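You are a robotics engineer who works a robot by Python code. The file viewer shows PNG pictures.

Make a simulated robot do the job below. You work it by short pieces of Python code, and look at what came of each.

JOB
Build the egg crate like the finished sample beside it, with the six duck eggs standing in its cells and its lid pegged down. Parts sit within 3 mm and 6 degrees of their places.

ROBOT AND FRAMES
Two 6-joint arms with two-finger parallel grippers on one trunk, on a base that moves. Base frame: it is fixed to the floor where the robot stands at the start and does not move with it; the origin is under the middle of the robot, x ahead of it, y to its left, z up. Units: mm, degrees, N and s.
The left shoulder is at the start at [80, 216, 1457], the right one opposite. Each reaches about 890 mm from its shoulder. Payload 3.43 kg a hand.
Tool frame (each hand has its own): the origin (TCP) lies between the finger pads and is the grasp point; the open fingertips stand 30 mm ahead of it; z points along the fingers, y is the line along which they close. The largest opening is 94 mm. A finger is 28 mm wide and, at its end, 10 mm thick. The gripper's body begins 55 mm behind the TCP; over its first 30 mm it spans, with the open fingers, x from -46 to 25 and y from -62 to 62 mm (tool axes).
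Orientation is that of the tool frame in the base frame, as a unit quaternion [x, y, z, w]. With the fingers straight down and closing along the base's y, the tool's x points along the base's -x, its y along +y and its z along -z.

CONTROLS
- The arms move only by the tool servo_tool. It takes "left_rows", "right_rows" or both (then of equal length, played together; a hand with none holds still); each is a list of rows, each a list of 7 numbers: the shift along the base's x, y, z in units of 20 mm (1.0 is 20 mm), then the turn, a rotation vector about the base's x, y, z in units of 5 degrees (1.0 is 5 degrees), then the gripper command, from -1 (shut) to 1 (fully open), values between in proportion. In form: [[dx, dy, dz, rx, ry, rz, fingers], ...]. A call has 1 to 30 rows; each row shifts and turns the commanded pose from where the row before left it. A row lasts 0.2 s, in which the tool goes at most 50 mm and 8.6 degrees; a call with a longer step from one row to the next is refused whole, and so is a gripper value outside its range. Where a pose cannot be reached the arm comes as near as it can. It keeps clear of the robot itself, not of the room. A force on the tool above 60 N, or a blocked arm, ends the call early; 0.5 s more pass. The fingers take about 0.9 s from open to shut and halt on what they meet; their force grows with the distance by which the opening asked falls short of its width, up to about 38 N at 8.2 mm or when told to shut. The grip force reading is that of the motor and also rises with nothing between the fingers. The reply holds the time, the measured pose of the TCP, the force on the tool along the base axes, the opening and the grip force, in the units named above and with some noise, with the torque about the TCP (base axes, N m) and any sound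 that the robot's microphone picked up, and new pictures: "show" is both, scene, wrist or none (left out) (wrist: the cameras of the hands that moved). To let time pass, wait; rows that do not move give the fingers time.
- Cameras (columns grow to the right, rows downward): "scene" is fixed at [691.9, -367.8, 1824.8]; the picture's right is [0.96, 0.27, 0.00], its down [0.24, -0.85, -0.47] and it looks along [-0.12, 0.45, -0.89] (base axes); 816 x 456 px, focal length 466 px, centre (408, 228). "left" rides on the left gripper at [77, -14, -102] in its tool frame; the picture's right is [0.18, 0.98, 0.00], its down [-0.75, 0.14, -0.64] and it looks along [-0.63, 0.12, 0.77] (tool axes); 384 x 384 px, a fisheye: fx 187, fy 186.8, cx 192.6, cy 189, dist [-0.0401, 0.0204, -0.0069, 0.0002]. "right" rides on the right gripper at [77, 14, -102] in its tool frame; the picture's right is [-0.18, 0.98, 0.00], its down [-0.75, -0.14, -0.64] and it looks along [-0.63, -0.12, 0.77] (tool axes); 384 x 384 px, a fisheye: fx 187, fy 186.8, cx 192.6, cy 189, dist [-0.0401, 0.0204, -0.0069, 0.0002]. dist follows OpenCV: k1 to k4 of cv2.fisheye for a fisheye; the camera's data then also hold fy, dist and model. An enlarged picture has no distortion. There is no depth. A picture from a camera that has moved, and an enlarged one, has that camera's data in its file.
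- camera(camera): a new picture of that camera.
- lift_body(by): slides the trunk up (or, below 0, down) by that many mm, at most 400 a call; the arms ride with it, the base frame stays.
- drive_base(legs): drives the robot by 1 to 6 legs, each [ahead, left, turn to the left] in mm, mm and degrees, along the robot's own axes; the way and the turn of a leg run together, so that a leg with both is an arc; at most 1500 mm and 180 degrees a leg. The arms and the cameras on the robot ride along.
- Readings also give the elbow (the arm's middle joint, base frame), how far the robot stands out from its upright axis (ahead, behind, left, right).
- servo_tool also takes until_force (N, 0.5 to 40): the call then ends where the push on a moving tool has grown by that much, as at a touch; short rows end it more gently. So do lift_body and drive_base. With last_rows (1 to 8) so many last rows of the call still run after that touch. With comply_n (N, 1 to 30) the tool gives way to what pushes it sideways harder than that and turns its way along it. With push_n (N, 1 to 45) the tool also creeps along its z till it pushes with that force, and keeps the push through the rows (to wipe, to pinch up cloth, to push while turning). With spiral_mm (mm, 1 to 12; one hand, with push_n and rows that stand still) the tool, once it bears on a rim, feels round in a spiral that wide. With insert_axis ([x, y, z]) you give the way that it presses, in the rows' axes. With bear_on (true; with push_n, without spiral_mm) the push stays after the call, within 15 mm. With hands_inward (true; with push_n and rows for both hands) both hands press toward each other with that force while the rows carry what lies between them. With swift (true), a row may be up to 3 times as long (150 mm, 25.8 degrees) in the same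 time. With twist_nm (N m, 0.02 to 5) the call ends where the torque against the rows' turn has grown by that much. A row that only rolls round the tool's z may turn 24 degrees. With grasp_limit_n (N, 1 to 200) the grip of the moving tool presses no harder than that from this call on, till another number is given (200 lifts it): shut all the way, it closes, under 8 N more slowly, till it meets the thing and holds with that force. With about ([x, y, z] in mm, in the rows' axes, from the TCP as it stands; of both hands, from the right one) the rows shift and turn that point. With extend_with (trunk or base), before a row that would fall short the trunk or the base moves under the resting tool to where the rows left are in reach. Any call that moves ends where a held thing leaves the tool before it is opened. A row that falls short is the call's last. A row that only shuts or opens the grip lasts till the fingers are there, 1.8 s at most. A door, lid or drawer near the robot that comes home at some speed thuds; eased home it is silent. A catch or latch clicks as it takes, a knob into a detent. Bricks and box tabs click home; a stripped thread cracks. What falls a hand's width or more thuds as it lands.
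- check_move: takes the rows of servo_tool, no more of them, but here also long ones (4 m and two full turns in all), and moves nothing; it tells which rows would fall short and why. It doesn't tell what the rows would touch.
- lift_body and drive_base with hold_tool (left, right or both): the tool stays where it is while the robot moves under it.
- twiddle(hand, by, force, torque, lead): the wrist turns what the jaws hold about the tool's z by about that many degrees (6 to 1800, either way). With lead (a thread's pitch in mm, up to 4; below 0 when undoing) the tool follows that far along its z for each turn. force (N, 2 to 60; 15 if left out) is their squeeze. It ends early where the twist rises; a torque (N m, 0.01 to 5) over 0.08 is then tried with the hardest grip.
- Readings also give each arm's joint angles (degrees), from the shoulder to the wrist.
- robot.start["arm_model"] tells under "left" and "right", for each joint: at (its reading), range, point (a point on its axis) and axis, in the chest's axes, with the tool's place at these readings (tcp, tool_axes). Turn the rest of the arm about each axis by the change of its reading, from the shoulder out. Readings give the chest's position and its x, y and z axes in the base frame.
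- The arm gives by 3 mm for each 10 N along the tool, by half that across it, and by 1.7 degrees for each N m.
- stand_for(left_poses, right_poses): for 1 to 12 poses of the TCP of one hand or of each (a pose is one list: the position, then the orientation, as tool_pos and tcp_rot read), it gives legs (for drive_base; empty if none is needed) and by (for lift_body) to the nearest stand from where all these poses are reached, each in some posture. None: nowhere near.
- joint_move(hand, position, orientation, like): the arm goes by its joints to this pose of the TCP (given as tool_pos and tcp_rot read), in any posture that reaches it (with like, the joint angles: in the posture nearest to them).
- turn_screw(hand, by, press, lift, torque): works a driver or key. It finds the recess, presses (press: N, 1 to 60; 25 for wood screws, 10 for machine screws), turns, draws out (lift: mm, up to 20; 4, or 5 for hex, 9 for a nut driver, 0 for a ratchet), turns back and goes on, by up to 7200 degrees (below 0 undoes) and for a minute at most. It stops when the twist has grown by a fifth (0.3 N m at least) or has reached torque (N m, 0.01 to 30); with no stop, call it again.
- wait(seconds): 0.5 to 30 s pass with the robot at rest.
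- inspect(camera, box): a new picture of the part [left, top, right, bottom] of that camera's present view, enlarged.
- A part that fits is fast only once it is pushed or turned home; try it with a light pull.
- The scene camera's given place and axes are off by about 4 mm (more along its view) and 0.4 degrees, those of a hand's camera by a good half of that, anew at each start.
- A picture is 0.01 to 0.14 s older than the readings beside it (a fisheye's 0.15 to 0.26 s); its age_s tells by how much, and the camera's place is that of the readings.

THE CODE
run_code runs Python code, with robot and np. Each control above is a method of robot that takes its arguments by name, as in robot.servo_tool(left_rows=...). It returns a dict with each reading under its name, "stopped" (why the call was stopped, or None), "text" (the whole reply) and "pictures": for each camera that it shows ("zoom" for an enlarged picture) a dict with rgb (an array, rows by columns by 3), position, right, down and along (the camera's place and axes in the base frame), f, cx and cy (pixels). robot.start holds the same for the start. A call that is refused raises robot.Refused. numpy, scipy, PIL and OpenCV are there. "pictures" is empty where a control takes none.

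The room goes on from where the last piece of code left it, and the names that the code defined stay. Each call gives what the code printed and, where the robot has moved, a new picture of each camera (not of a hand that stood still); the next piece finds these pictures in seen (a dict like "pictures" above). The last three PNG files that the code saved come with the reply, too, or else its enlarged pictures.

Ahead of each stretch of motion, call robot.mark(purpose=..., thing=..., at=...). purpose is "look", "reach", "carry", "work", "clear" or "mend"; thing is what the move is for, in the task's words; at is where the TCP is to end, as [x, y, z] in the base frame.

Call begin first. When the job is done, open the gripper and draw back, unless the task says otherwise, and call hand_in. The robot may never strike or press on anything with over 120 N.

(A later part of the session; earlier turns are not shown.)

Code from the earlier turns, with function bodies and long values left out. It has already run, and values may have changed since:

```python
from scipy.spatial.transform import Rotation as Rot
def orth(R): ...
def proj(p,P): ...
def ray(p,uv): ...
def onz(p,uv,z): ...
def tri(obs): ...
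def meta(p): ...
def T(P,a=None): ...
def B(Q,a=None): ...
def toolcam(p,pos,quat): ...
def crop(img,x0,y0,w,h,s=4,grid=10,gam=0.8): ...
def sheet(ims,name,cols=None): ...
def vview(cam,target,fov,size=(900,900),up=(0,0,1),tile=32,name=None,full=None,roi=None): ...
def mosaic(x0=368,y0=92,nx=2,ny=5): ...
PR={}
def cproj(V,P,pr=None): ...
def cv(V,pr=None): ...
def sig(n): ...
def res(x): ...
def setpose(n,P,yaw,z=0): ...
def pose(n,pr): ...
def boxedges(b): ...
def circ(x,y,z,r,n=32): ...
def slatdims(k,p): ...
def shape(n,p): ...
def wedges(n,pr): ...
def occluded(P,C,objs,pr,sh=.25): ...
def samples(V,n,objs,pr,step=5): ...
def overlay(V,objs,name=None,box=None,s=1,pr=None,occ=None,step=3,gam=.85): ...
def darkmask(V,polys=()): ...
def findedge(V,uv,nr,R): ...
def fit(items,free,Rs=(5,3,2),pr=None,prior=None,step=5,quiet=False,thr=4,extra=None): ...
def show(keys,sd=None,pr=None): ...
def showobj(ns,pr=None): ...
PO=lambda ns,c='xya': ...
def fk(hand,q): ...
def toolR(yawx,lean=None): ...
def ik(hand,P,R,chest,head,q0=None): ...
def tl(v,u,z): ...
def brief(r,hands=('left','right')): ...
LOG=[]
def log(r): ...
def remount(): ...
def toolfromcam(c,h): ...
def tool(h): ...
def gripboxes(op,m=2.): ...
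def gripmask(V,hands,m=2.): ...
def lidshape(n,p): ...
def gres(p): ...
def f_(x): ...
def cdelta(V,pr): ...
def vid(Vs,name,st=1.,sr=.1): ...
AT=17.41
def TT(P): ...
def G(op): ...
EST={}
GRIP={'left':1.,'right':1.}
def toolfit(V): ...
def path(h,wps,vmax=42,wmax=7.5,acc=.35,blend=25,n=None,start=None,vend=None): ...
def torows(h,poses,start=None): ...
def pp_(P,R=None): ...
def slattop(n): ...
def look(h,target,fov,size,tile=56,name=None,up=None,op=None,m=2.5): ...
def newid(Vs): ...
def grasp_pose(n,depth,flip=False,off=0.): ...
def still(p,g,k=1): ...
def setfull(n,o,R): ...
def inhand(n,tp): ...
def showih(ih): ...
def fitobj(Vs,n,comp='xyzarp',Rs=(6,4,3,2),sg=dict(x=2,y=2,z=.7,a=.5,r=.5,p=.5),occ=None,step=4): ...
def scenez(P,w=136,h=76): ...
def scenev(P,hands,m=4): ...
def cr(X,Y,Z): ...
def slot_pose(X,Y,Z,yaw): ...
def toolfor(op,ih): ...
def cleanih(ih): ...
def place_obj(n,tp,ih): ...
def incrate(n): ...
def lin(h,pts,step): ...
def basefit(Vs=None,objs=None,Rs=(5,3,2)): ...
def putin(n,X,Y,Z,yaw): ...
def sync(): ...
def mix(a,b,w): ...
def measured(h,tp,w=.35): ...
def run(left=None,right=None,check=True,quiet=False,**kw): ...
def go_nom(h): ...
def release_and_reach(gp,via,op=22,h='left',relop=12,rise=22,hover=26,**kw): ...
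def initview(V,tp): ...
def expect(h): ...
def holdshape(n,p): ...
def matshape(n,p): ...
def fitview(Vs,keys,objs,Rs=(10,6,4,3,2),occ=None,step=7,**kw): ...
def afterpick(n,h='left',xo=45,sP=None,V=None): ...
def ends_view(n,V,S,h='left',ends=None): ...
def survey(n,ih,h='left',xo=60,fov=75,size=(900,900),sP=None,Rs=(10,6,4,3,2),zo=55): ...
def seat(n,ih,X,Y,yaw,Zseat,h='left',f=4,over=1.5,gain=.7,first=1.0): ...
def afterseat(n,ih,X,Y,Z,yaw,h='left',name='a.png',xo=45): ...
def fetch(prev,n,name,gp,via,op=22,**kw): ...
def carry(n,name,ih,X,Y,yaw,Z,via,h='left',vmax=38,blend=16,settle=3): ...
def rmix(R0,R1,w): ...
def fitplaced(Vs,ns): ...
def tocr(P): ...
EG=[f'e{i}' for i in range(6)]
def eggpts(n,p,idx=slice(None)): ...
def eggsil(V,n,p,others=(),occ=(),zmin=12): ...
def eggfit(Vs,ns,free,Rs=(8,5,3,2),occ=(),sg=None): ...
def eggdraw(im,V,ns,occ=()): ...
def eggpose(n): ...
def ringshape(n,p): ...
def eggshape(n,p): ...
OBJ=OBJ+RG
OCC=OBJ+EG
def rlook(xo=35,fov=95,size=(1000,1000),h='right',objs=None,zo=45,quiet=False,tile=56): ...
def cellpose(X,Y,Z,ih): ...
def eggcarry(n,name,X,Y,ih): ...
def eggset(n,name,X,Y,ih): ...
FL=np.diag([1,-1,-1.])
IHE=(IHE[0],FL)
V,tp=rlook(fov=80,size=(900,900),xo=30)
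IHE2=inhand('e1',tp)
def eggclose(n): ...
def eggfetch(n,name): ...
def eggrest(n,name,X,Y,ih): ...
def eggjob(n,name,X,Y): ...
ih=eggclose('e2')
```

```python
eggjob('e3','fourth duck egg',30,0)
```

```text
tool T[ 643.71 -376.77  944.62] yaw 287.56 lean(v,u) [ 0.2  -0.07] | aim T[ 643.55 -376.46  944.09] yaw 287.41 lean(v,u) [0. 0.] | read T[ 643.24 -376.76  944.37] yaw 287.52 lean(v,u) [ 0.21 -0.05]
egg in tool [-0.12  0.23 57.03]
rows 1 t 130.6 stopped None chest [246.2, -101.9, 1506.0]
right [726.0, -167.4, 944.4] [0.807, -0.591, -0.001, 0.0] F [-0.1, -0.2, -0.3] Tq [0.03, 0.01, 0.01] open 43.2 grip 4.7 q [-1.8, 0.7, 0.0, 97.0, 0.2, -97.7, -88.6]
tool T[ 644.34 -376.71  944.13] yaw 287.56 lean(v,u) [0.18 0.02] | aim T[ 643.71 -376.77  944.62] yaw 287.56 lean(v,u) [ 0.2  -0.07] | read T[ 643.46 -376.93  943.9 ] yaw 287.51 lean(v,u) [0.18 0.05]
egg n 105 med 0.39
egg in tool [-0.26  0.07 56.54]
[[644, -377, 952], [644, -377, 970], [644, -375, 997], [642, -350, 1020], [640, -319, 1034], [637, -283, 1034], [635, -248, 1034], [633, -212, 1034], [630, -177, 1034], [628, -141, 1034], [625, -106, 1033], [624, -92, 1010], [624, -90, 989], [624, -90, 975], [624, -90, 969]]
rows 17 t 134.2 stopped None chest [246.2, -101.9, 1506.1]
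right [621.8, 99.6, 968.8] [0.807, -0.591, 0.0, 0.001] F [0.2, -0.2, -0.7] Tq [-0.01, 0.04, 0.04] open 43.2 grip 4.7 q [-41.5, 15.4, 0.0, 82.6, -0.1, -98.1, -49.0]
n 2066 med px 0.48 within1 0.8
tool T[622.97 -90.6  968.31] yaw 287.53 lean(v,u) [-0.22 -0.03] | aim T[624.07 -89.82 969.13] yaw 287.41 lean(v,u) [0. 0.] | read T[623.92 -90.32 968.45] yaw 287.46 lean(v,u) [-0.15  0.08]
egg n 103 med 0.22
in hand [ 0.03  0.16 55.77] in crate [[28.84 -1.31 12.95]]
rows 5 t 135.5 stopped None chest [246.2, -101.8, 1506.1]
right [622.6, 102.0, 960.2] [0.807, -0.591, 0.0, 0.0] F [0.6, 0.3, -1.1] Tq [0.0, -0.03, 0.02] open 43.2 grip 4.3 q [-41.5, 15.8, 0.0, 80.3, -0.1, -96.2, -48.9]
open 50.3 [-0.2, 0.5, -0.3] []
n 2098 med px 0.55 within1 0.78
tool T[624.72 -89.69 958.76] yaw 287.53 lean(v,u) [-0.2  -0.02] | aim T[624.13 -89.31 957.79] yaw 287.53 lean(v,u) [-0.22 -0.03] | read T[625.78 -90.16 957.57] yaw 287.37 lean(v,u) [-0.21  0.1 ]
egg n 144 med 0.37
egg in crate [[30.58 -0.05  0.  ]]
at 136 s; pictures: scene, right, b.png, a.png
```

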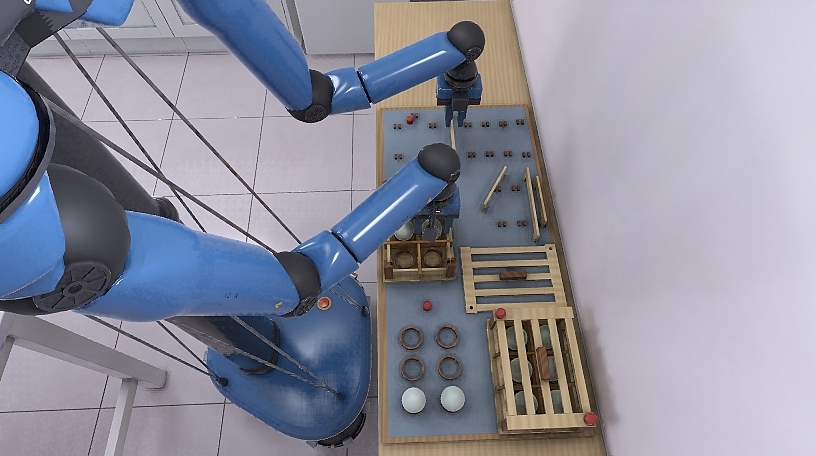

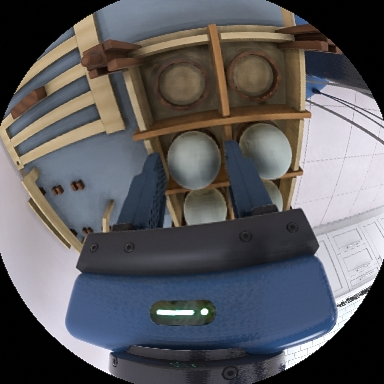

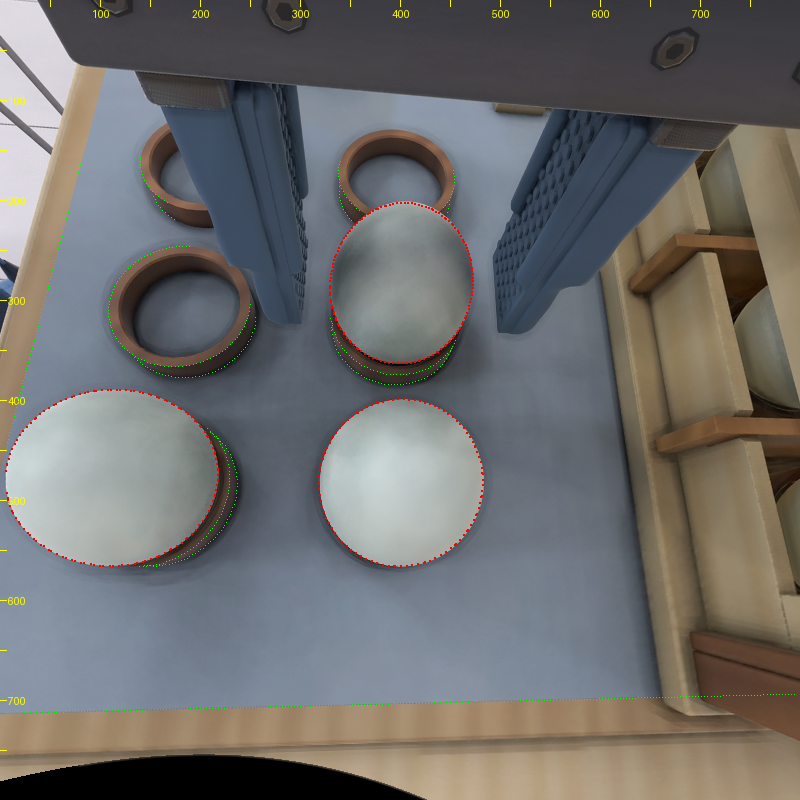

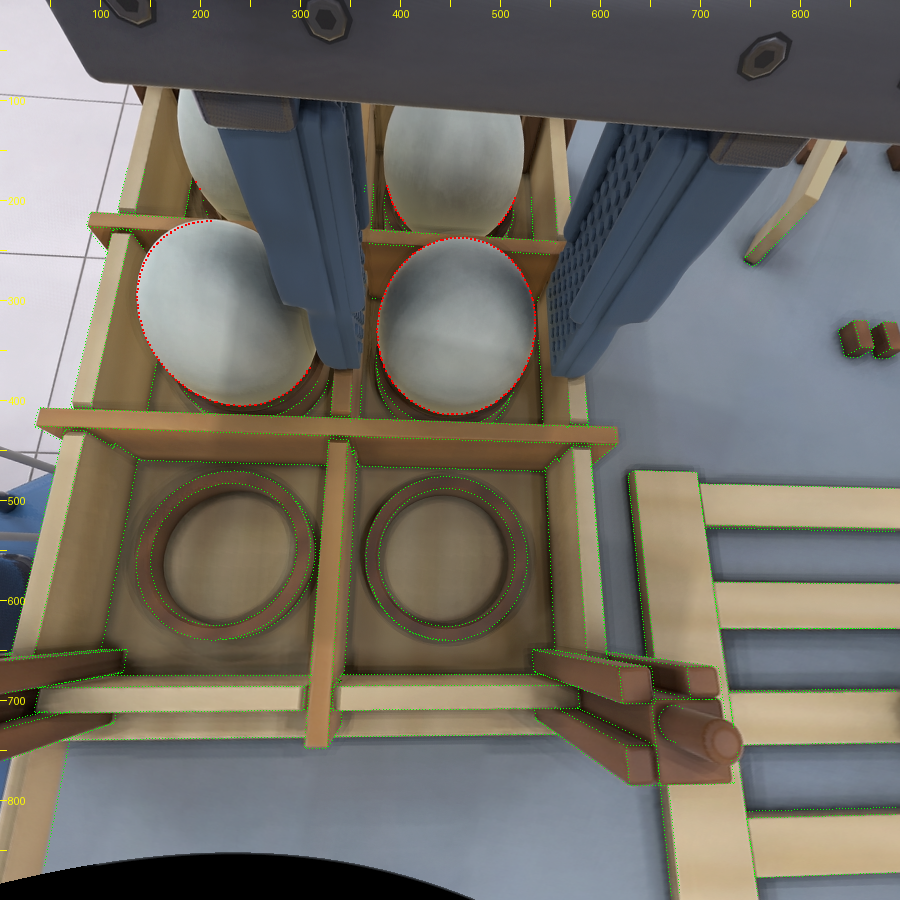

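```python
eggjob('e4','fifth duck egg',-30,-60)
```

```text
tool T[ 572.19 -435.03  945.04] yaw 287.00 lean(v,u) [0.19 0.01] | aim T[ 571.67 -436.38  944.09] yaw 287.41 lean(v,u) [0. 0.] | read T[ 571.09 -434.91  944.63] yaw 287.01 lean(v,u) [0.2  0.03]
egg in tool [ 1.54  0.5  57.45]
rows 2 t 141.3 stopped None chest [246.2, -101.9, 1506.1]
right [676.1, -245.3, 944.3] [0.804, -0.595, -0.001, 0.0] F [0.2, 0.1, -0.2] Tq [-0.01, -0.01, 0.04] open 43.3 grip 6.3 q [9.5, -10.1, 0.0, 107.9, 0.1, -97.9, -99.6]
tool T[ 572.31 -436.42  944.04] yaw 287.06 lean(v,u) [0.13 0.07] | aim T[ 571.82 -435.97  944.38] yaw 287.00 lean(v,u) [0.19 0.01] | read T[ 572.   -435.76  944.35] yaw 287.10 lean(v,u) [0.14 0.09]
egg n 104 med 0.31
egg in tool [-0.18  0.13 56.45]
[[572, -437, 952], [572, -437, 970], [572, -436, 997], [571, -410, 1020], [570, -379, 1034], [569, -344, 1034], [568, -308, 1034], [567, -273, 1034], [566, -237, 1034], [565, -201, 1034], [565, -166, 1033], [564, -151, 1011], [564, -150, 989], [564, -150, 975], [564, -150, 969]]
rows 17 t 144.8 stopped None chest [246.2, -101.8, 1506.1]
right [582.6, 26.1, 970.7] [0.806, -0.591, -0.001, 0.0] F [0.3, 0.4, -0.6] Tq [0.03, 0.0, 0.0] open 42.9 grip 5.6 q [-40.6, 1.9, 0.0, 100.0, 0.0, -101.8, -49.9]
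n 1294 med px 0.48 within1 0.81
tool T[ 563.62 -149.2   968.18] yaw 287.53 lean(v,u) [-0.17 -0.2 ] | aim T[ 564.11 -149.72  969.04] yaw 287.41 lean(v,u) [0. 0.] | read T[ 563.73 -147.26  969.22] yaw 287.53 lean(v,u) [ 0.03 -0.04]
egg n 102 med 0.32
in hand [ 0.1   0.26 55.62] in crate [[-30.43 -59.94  12.97]]
rows 5 t 146.3 stopped None chest [246.2, -101.8, 1506.1]
right [582.6, 25.3, 959.5] [0.806, -0.591, -0.001, 0.0] F [-0.3, 0.5, -1.8] Tq [0.05, 0.02, 0.01] open 42.9 grip 6.4 q [-40.6, 1.7, 0.0, 98.2, 0.0, -99.9, -49.9]
open 49.8 [-0.1, 0.0, -0.2] []
n 1185 med px 0.48 within1 0.8
tool T[ 563.97 -149.85  957.56] yaw 287.57 lean(v,u) [-0.16 -0.17] | aim T[ 564.04 -149.28  957.79] yaw 287.53 lean(v,u) [-0.17 -0.2 ] | read T[ 563.69 -149.75  958.27] yaw 287.48 lean(v,u) [0.02 0.12]
egg n 144 med 0.19
egg in crate [[-30.42 -60.58   0.  ]]
at 147 s; pictures: scene, right, b.png, a.png
```

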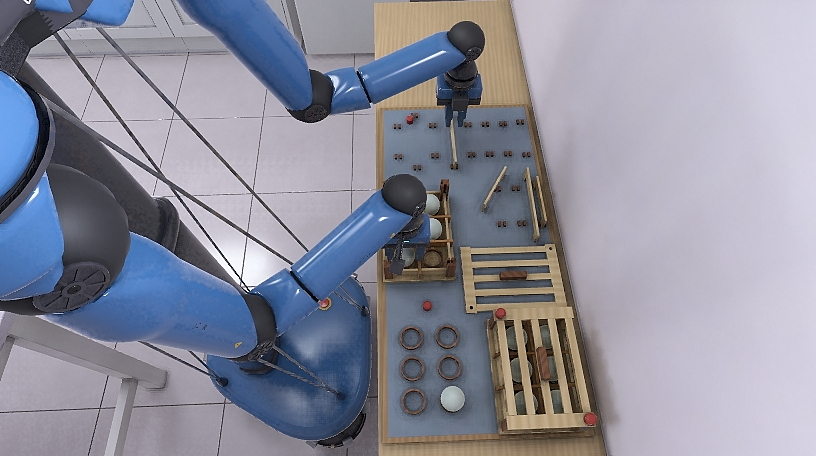

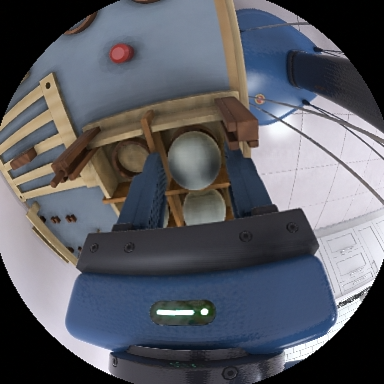

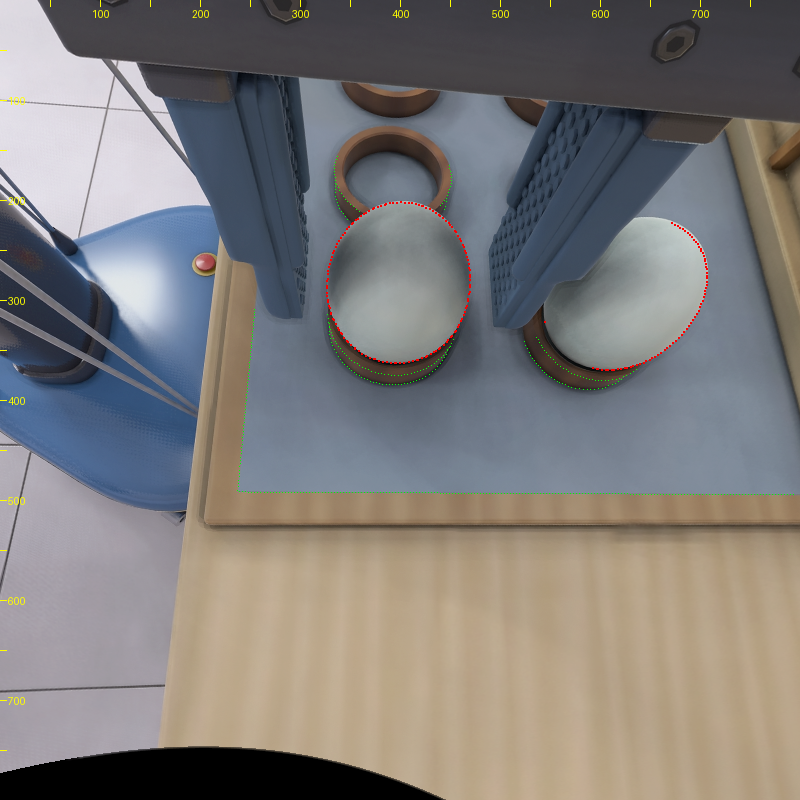

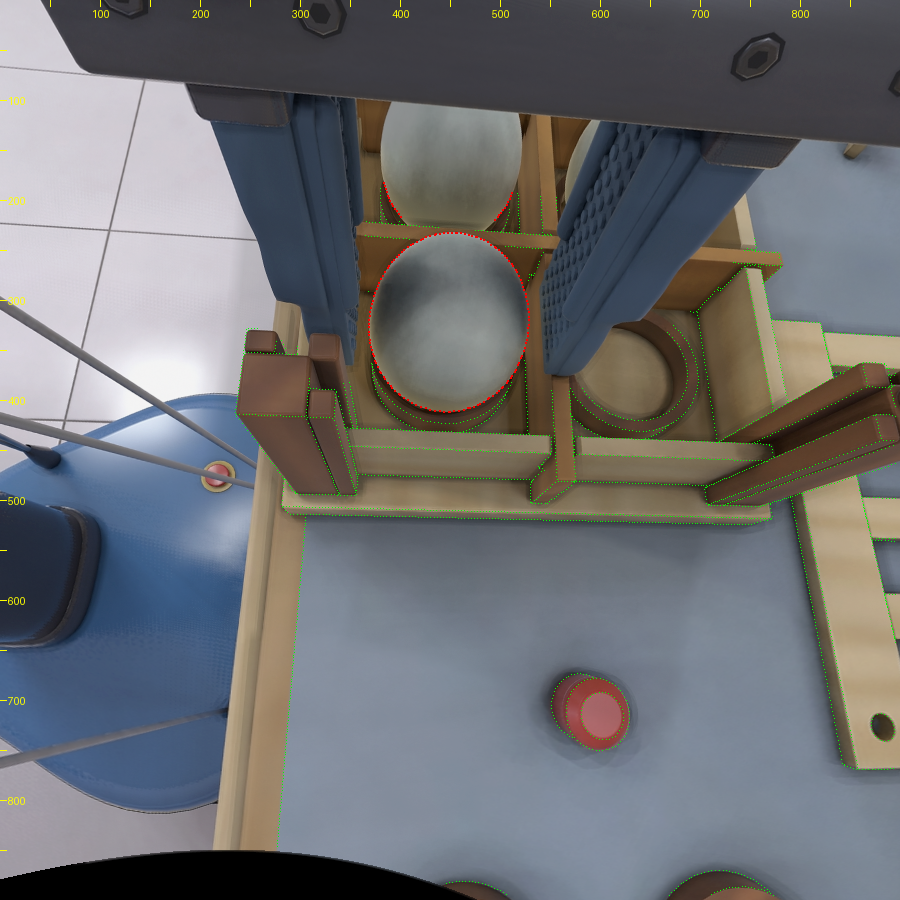

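```python
eggjob('e5','sixth duck egg',30,-60)
```

```text
tool T[ 644.28 -436.54  944.39] yaw 287.11 lean(v,u) [-0.15  0.15] | aim T[ 643.52 -436.34  944.09] yaw 287.41 lean(v,u) [0. 0.] | read T[ 643.54 -437.7   945.31] yaw 287.05 lean(v,u) [-0.17  0.14]
egg in tool [-0.34  0.61 56.8 ]
rows 1 t 152.1 stopped None chest [245.8, -101.9, 1506.1]
right [745.0, -224.7, 944.6] [0.804, -0.594, 0.001, 0.002] F [-0.7, 0.1, 2.1] Tq [-0.01, -0.02, 0.0] open 43.4 grip 4.6 q [7.4, 1.3, 0.0, 96.3, -0.2, -97.8, -97.5]
tool T[ 644.21 -436.49  944.75] yaw 287.10 lean(v,u) [-0.18  0.17] | aim T[ 644.28 -436.54  944.39] yaw 287.11 lean(v,u) [-0.15  0.15] | read T[ 643.42 -437.72  945.47] yaw 287.04 lean(v,u) [-0.2   0.16]
egg n 106 med 0.21
egg in tool [-0.41  0.03 57.16]
[[644, -436, 952], [644, -436, 970], [644, -435, 997], [642, -410, 1020], [640, -379, 1034], [637, -344, 1034], [635, -308, 1034], [633, -273, 1034], [630, -237, 1034], [628, -202, 1034], [625, -167, 1033], [624, -152, 1011], [624, -150, 990], [624, -150, 976], [624, -150, 970]]
rows 17 t 155.6 stopped None chest [246.2, -101.8, 1506.1]
right [639.8, 41.7, 969.8] [0.807, -0.591, -0.001, 0.001] F [1.0, -0.1, -0.1] Tq [-0.02, 0.01, -0.01] open 42.5 grip 6.4 q [-35.2, 9.3, 0.0, 91.0, 0.1, -100.3, -55.2]
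n 1655 med px 0.51 within1 0.76
tool T[ 622.92 -150.12  969.52] yaw 287.55 lean(v,u) [0.1  0.11] | aim T[ 624.01 -149.98  969.75] yaw 287.41 lean(v,u) [0. 0.] | read T[ 623.19 -149.58  970.3 ] yaw 287.44 lean(v,u) [0.11 0.11]
egg n 101 med 0.26
in hand [ 0.15  0.09 59.6 ] in crate [[ 28.73 -60.62  10.33]]
Traceback (most recent call last):
  File "code76", line 1, in <module>
    eggjob('e5','sixth duck egg',30,-60)
    ~~~~~~^^^^^^^^^^^^^^^^^^^^^^^^^^^^^^
  File "code73", line 24, in eggjob
    def eggjob(n,name,X,Y): eggrest(n,name,X,Y,eggfetch(n,name))
                            ~~~~~~~^^^^^^^^^^^^^^^^^^^^^^^^^^^^^
  File "code73", line 22, in eggrest
    assert abs(ih2[0][2]-ih[0][2])<1.6 and abs(ih2[0][0]-ih[0][0])<1.5,'egg moved in hand'
           ^^^^^^^^^^^^^^^^^^^^^^^^^^^^^^^^^^^^^^^^^^^^^^^^^^^^^^^^^^^
AssertionError: egg moved in hand
at 156 s; pictures: scene, right, b.png, a.png
```

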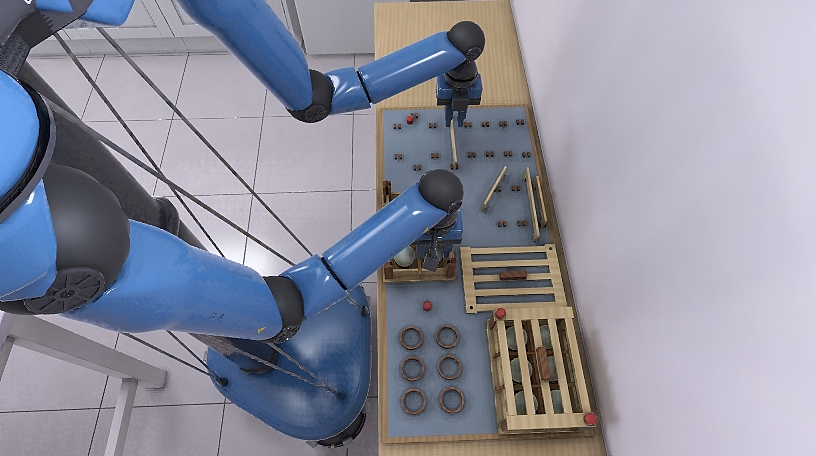

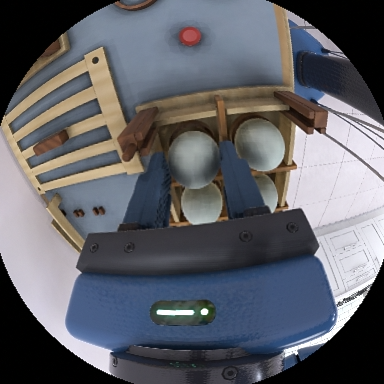

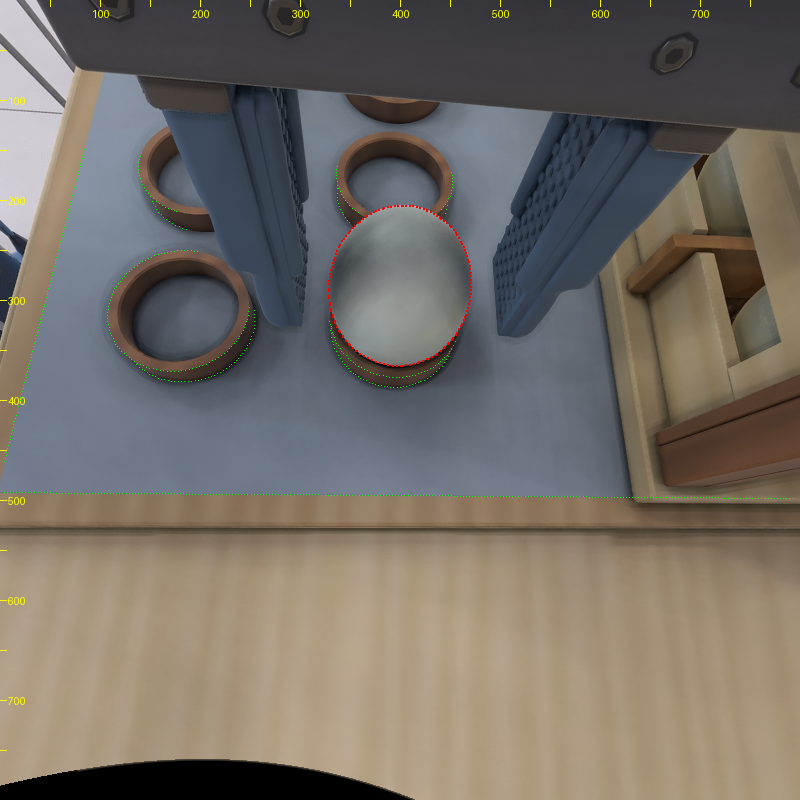

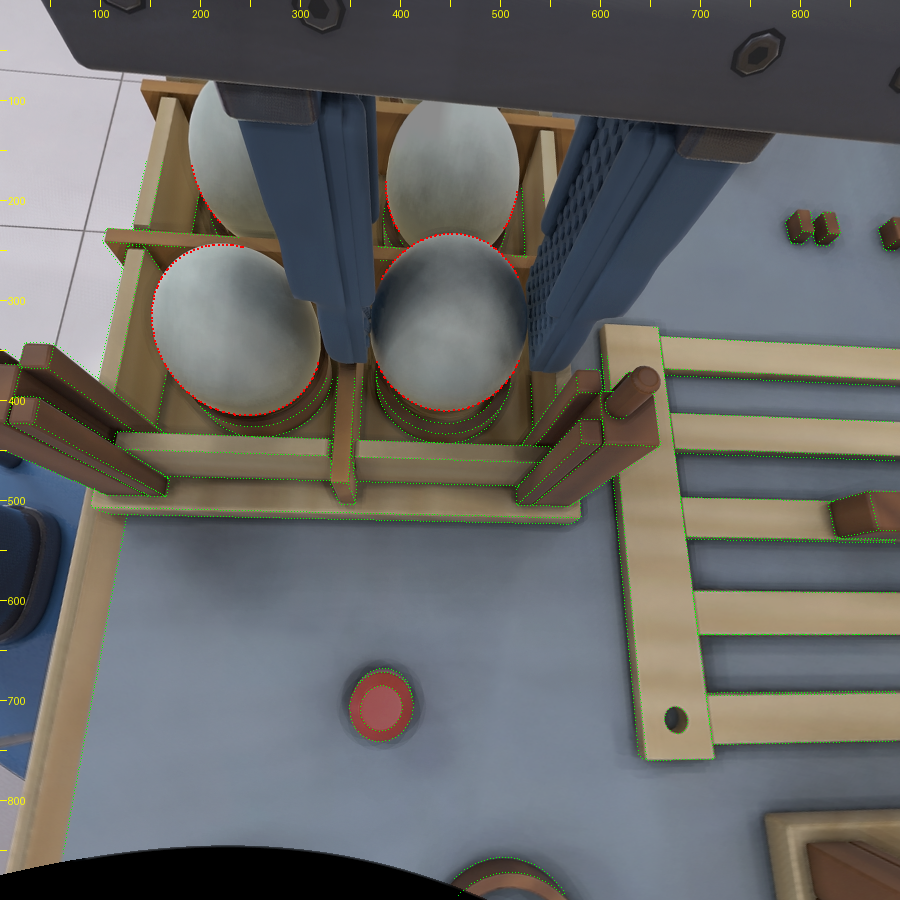

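```python
ih2=inhand('e5',EST['right']);ih2=(ih2[0]-[0,0,.4],ih2[1]);eggset('e5','sixth duck egg',30,-60,ih2)
```

```text
rows 5 t 157.4 stopped stopped in row 5 (right hand): the force on the tool changed by as much as was asked; the commanded pose now lies on the row's line, as far along as the tool got chest [246.0, -101.8, 1506.1]
right [641.1, 45.0, 960.4] [0.807, -0.591, -0.001, 0.001] F [-0.1, 0.1, 2.3] Tq [-0.01, -0.01, 0.02] open 42.5 grip 6.4 q [-35.2, 9.5, 0.0, 89.0, 0.2, -98.5, -55.3]
open 49.4 [0.2, 0.5, 0.1] []
n 1579 med px 0.46 within1 0.72
tool T[ 624.44 -149.21  959.68] yaw 287.56 lean(v,u) [0.08 0.11] | aim T[ 624.18 -149.52  960.65] yaw 287.55 lean(v,u) [0.1  0.11] | read T[ 624.84 -147.76  960.9 ] yaw 287.40 lean(v,u) [0.1  0.01]
egg n 144 med 0.46
egg in crate [[ 30.28 -59.03   0.  ]]
at 158 s; pictures: scene, right, a.png
```

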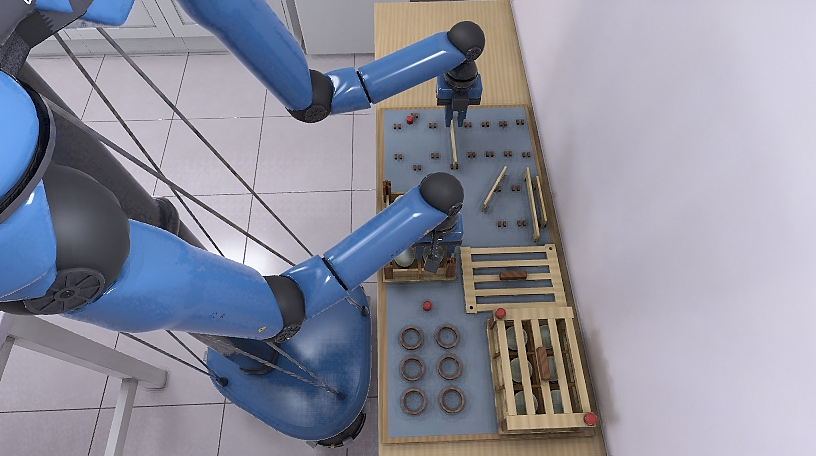

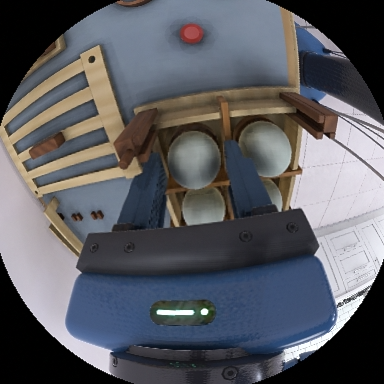

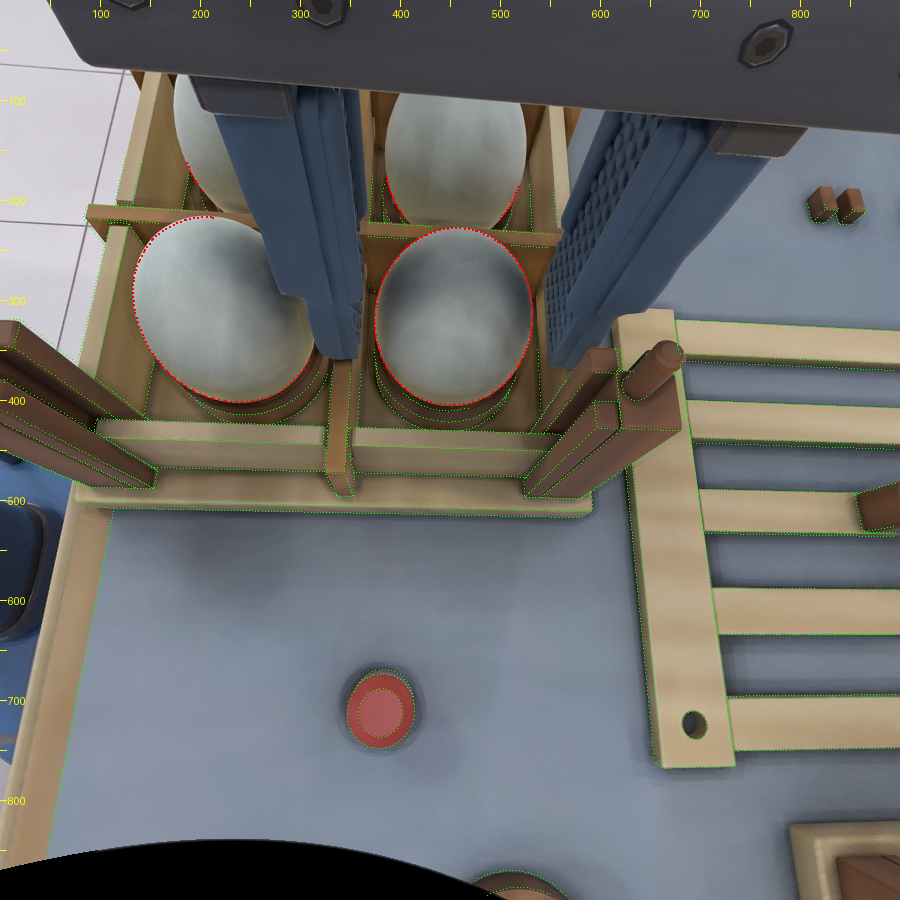

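```python
go_nom('right');go_nom('left');P,R=EST['right']
wait=(tl(660,-395,1035),toolR(AT+180))
pr_=path('right',[(np.r_[P[:2],1024],R,G(50)),(np.r_[(P+tl(5,-60,0))[:2],1035],rmix(R,wait[1],.1),G(46)),(wait[0],wait[1],G(36))],blend=12,vmax=42)
gp=grasp_pose('s4',14)
pl=path('left',[(gp[0]+[0,0,25],gp[1],G(18)),(gp[0],gp[1],G(18))],blend=8,n=len(pr_))
print([np.round(TT(p[0])).astype(int).tolist() for p in pr_])
robot.mark(purpose='reach',thing='first long upper wall board',at=gp[0].round(1).tolist())
r=run(pl,pr_);r=run(still(gp,-1))
def afterpick(n,h='left',xo=45,sP=None,V=None):
    tp=EST[h]
    if V is None: V=look(h,tp[0]+tp[1]@[xo,5,35],80,(1000,900),tile=52)
    k=newid([V]);initview(V,expect(h))
    fitview([V],k,[o for o in OBJ if o!=n],Rs=(12,8,5,3,2),occ=OCC);tp=toolfit(V);print('tool',pp_(tp),'| aim',pp_(EST[h]),'| read',pp_(tool(h)))
    measured(h,tp)
    S=scenev(tp[0]+tp[1]@[-50,0,30] if sP is None else sP,[(*tp,4)])
    sd=fitobj([V,S],n,sg=dict(x=2,y=2,z=.4,a=1.5,r=2,p=.3));ih=inhand(n,tp);showih(ih)
    return V,S,cleanih(ih)
V,S,IH=afterpick('s4');overlay(V,OBJ,'a.png')
Ss=basefit();sync();overlay(Ss[0],OBJ,'b.png',occ=OCC);
```

```text
[[625, -149, 972], [625, -149, 997], [626, -161, 1026], [629, -201, 1033], [632, -222, 1035], [635, -239, 1035], [637, -255, 1035], [640, -272, 1035], [643, -288, 1035], [645, -305, 1035], [648, -321, 1035], [651, -338, 1035], [653, -354, 1035], [656, -371, 1035], [658, -383, 1035], [659, -392, 1035], [660, -395, 1035]]
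rows 17 t 161.9 stopped None chest [246.0, -101.9, 1506.1]
left [606.5, 377.6, 939.6] [0.593, 0.805, -0.004, -0.001] F [0.1, -0.4, -0.4] Tq [0.0, 0.01, 0.01] open 17.7 grip 0.1 q [18.8, 11.8, 0.0, 82.2, 0.1, -94.4, -108.4]
right [747.2, -180.1, 1035.7] [-0.153, 0.988, 0.001, -0.001] F [-0.8, -0.6, 0.0] Tq [0.01, 0.03, -0.01] open 36.5 grip 0.1 q [0.9, 5.3, 0.0, 107.9, 0.2, -113.3, -1.3]
rows 1 t 162.7 stopped None chest [246.3, -101.9, 1506.1]
left [606.9, 377.7, 939.4] [0.592, 0.806, -0.003, 0.0] F [0.2, 0.3, 0.4] Tq [-0.01, -0.02, 0.02] open 3.7 grip 37.8 q [18.8, 11.8, 0.0, 82.2, 0.1, -94.3, -108.4]
n 669 med px 0.35 within1 0.83
tool T[692.26 179.11 938.67] yaw 107.41 lean(v,u) [-0.2   0.32] | aim T[692.48 178.07 939.59] yaw 107.42 lean(v,u) [0. 0.] | read T[690.71 178.52 938.38] yaw 107.45 lean(v,u) [-0.14  0.44]
n 303 med px 0.18 within1 0.97
in hand [-0.63 -0.02 51.16] rot [0.12 0.25 0.01]
n 1702 med px 0.52 within1 0.83
base moved [0.02 0.12] -0.01 sd [0.02 0.03 0.01]
at 163 s; pictures: scene, right, left, a.png, b.png
```

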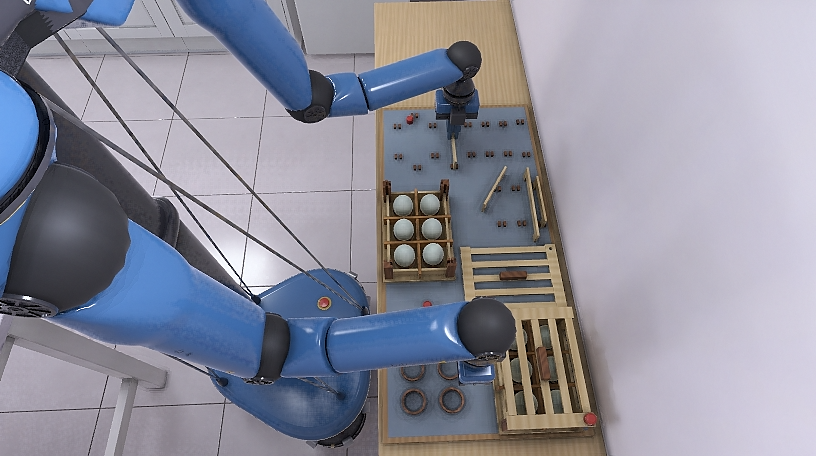

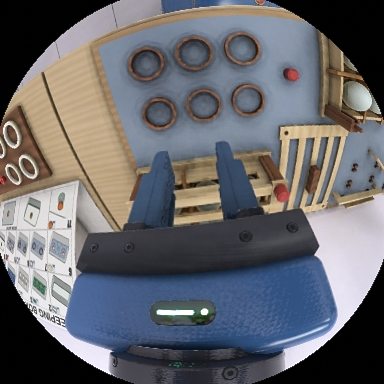

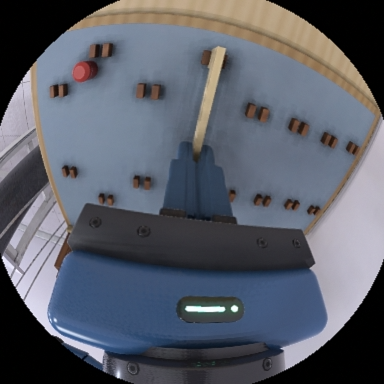

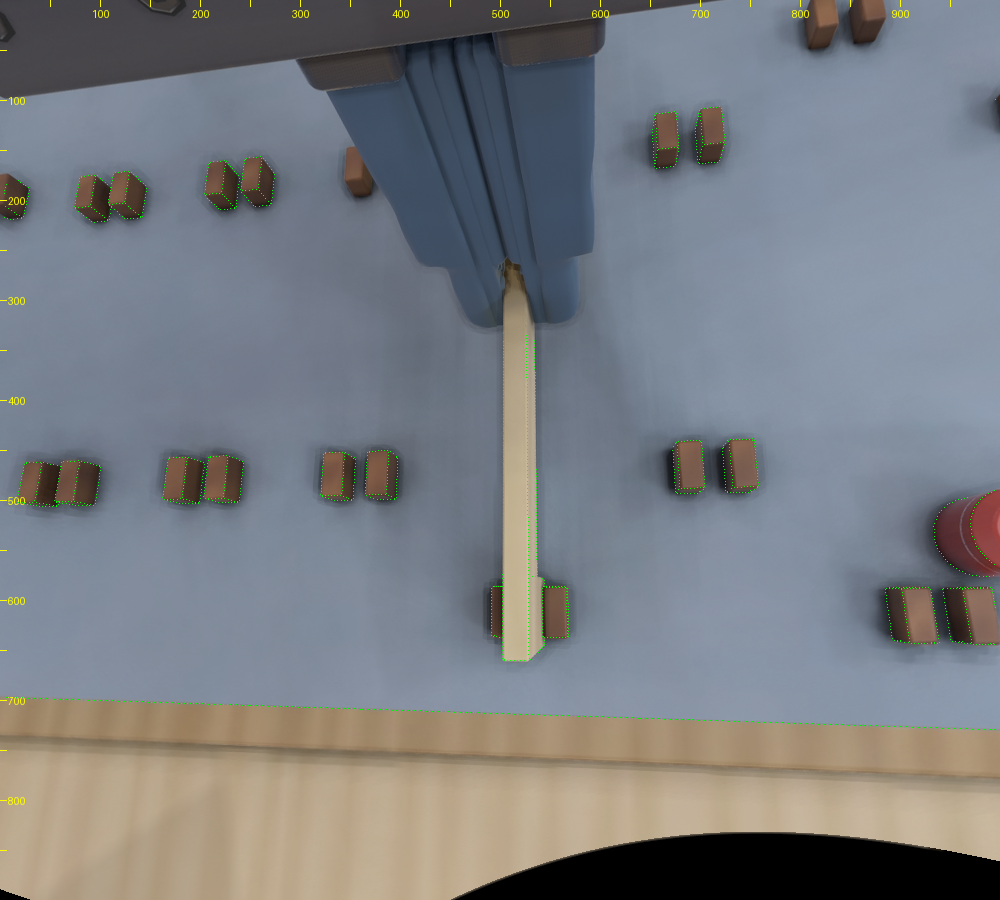

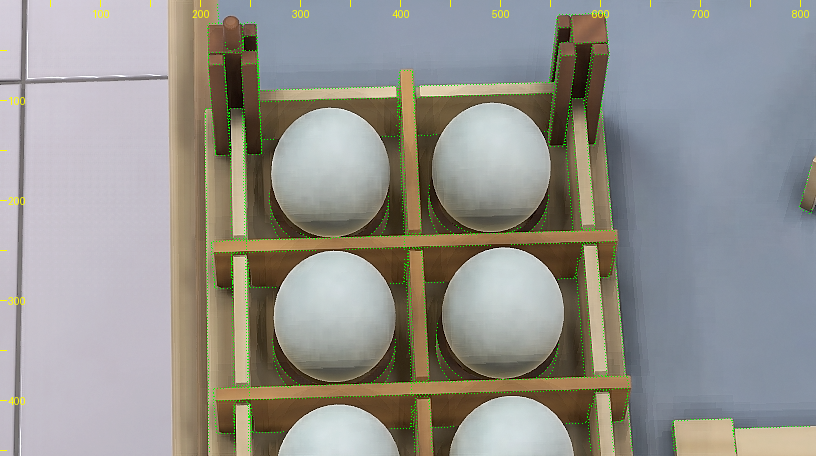

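```python
def fitview(Vs,keys,objs,Rs=(10,6,4,3,2),occ=None,step=7,**kw):
    pri={k:(PR[k],2.) if int(k[-1])<3 else (0,.12) for k in keys}
    return fit([(V,objs,occ or OCC) for V in Vs],keys,Rs=Rs,prior=pri,step=step,**kw)
def basefit(Vs=None,objs=None,Rs=(5,3,2)):
    b0=np.array([PR['base.x'],PR['base.y'],PR['base.a']])
    hands=[(*EST[h],LOG[-1][h+'_opening']) for h in EST]
    Vs=Vs or [scenev(cr(0,45,10),hands),scenev(cr(0,-50,10),hands)]
    sd=fit([(V,['base'],OCC) for V in Vs],PO(['base']),Rs=Rs,step=5)
    d=np.array([PR['base.x'],PR['base.y'],PR['base.a']])-b0;print('base moved',TT([d[0],d[1],0])[:2],round(d[2],2),'at',TT(pose('base',PR)[0])[:2],round(PR['base.a'],2))
    if np.abs(d).max()<.3: PR['base.x'],PR['base.y'],PR['base.a']=b0+.3*d
    return Vs
print(TT(pose('base',PR)[0]),PR['base.a'])
r=carry('s4','first long upper wall board',IH,-64,-.4,90,66.5,lambda P,R,hp:[(P+[0,0,35],R,-1),(np.r_[(P+tl(-30,-40,0))[:2],1036],hp[1],-1),(np.r_[(hp[0]+tl(3,-2,0))[:2],1036],hp[1],-1)],blend=12)
V,S,IH2=survey('s4',IH);incrate('s4');overlay(V,OBJ,'a.png',occ=OCC);ends_view('s4',V,S)
```

```text
[594.02 -89.44 887.59] 17.379905474896198
[[692, 178, 949], [692, 178, 971], [681, 163, 998], [667, 145, 1026], [652, 120, 1036], [635, 89, 1036], [617, 59, 1036], [600, 28, 1036], [583, -2, 1036], [566, -33, 1036], [549, -63, 1036], [536, -86, 1036], [531, -90, 1024], [530, -89, 1017]]
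rows 17 t 166.2 stopped None chest [246.2, -102.1, 1506.1]
left [530.6, 73.5, 1016.6] [0.593, 0.805, -0.003, -0.002] F [0.8, -0.4, -0.1] Tq [0.0, 0.02, 0.01] open 3.7 grip 38.2 q [-27.8, -11.0, 0.0, 121.8, 0.4, -111.1, -61.7]
n 1629 med px 0.57 within1 0.74
tool T[ 528.69  -87.81 1015.98] yaw 107.38 lean(v,u) [-0.24  0.38] | aim T[ 530.01  -89.04 1017.24] yaw 107.39 lean(v,u) [-0.15 -0.04] | read T[ 527.37  -88.74 1016.68] yaw 107.33 lean(v,u) [-0.21  0.43]
pred s4 ends [-65.68  89.66  65.1 ] [-65.7  -88.17  65.39] mid [-65.69   0.74  65.24] yaw,pitch,roll [89.99  0.09  0.42]
scene s4 ends [-64.98  89.2   65.1 ] [-65.34 -88.63  65.39] mid [-65.16   0.29  65.24] yaw,pitch,roll [89.89  0.09  0.42]
hand  s4 ends [-65.57  89.67  65.1 ] [-65.66 -88.17  65.39] mid [-65.61   0.75  65.24] yaw,pitch,roll [89.97  0.09  0.42]
in hand [-0.76  0.2  51.15] rot [0.04 0.15 0.05]
s4 ends [-65.39  89.53  65.1 ] [-65.56 -88.31  65.39] mid [-65.48   0.61  65.24] yaw,pitch,roll [89.94  0.09  0.42]
at 166 s; pictures: scene, left, a.png, b.png
```

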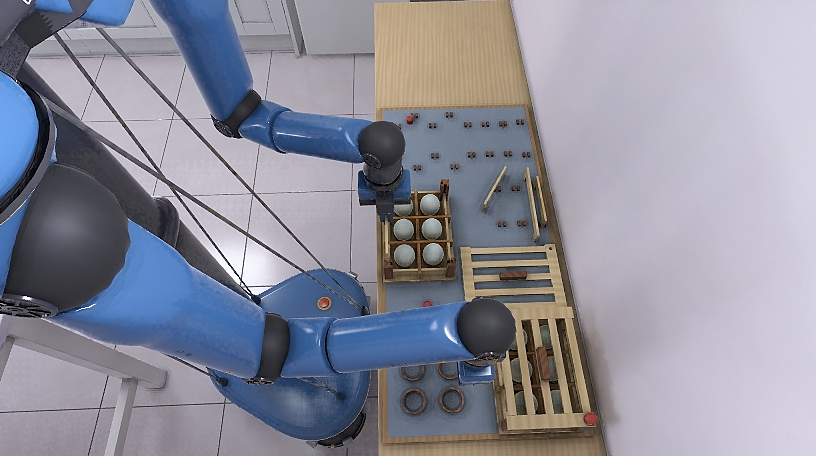

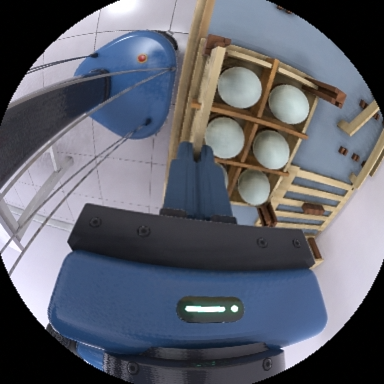

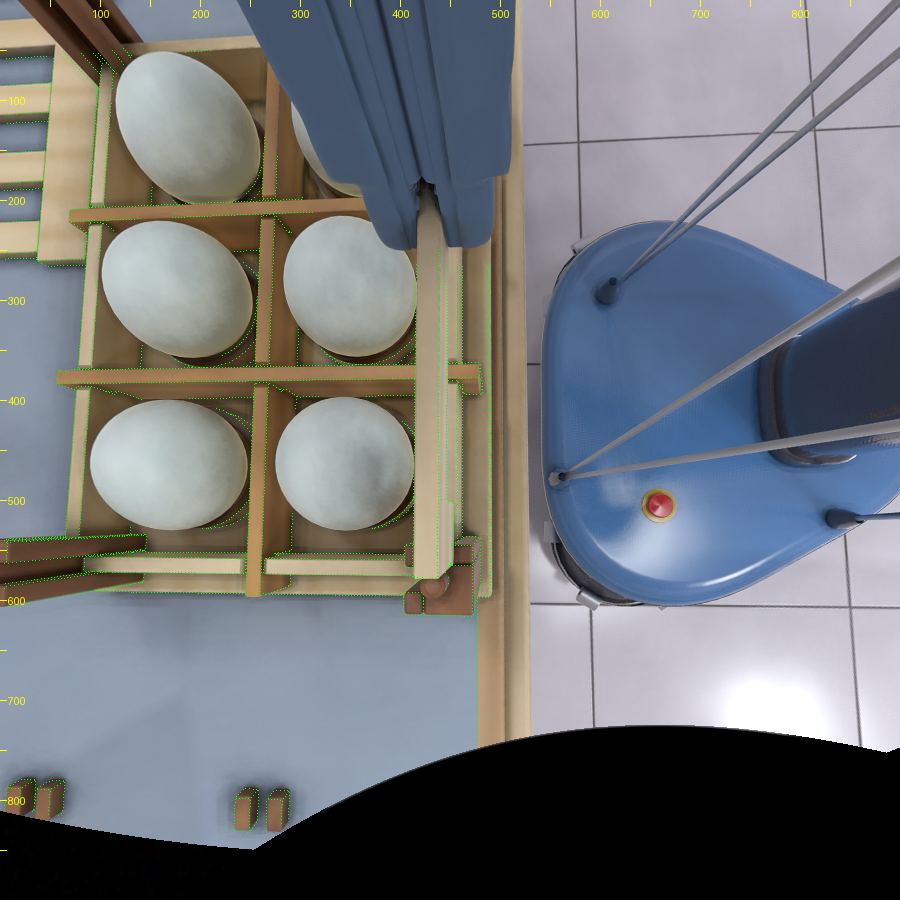

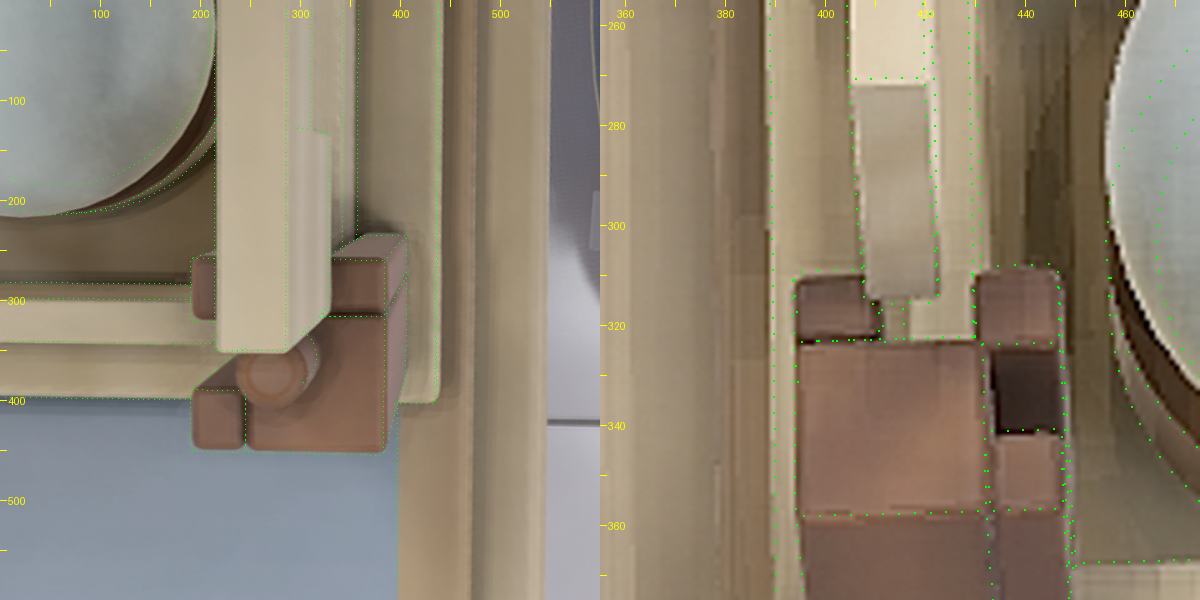

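```python
def nudge(n,ih,X,Y,yaw,Z,h='left',gain=.7,**kw):
    P,R=EST[h];a=toolfor(slot_pose(X,Y,Z,yaw),ih);rv=Rot.from_matrix(a[1]@R.T).as_rotvec()*[.5,.5,gain];Ra=Rot.from_rotvec(rv).as_matrix()@R
    Pa=slot_pose(X,Y,Z,yaw)[0]-Ra@ih[0];run(**{h:[(Pa,Ra,-1)]*2},quiet=True)
    return survey(n,ih,h=h,**kw)
robot.mark(purpose='carry',thing='first long upper wall board',at=toolfor(slot_pose(-64,0,28,90),IH2)[0].round(1).tolist())
V,S,IH3=nudge('s4',IH2,-64,0,90,65.3);incrate('s4');ends_view('s4',V,S)
```

```text
n 1654 med px 0.59 within1 0.72
tool T[ 529.51  -88.52 1016.36] yaw 107.38 lean(v,u) [-0.25  0.21] | aim T[ 529.97  -88.47 1016.04] yaw 107.42 lean(v,u) [-0.2   0.17] | read T[ 528.86  -89.65 1017.37] yaw 107.29 lean(v,u) [-0.28  0.01]
pred s4 ends [-64.42  88.82  65.46] [-64.58 -89.02  65.78] mid [-64.5   -0.1   65.62] yaw,pitch,roll [89.95  0.1   0.24]
scene s4 ends [-63.01  88.47  65.46] [-62.99 -89.36  65.78] mid [-63.    -0.44  65.62] yaw,pitch,roll [90.    0.1   0.24]
hand  s4 ends [-64.6   88.95  65.46] [-64.64 -88.88  65.78] mid [-64.62   0.04  65.62] yaw,pitch,roll [89.99  0.1   0.24]
in hand [-0.77  0.56 51.15] rot [0.04 0.15 0.01]
s4 ends [-64.13  88.81  65.46] [-64.15 -89.02  65.78] mid [-64.14  -0.11  65.62] yaw,pitch,roll [89.99  0.1   0.24]
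at 167 s; pictures: scene, b.png
```

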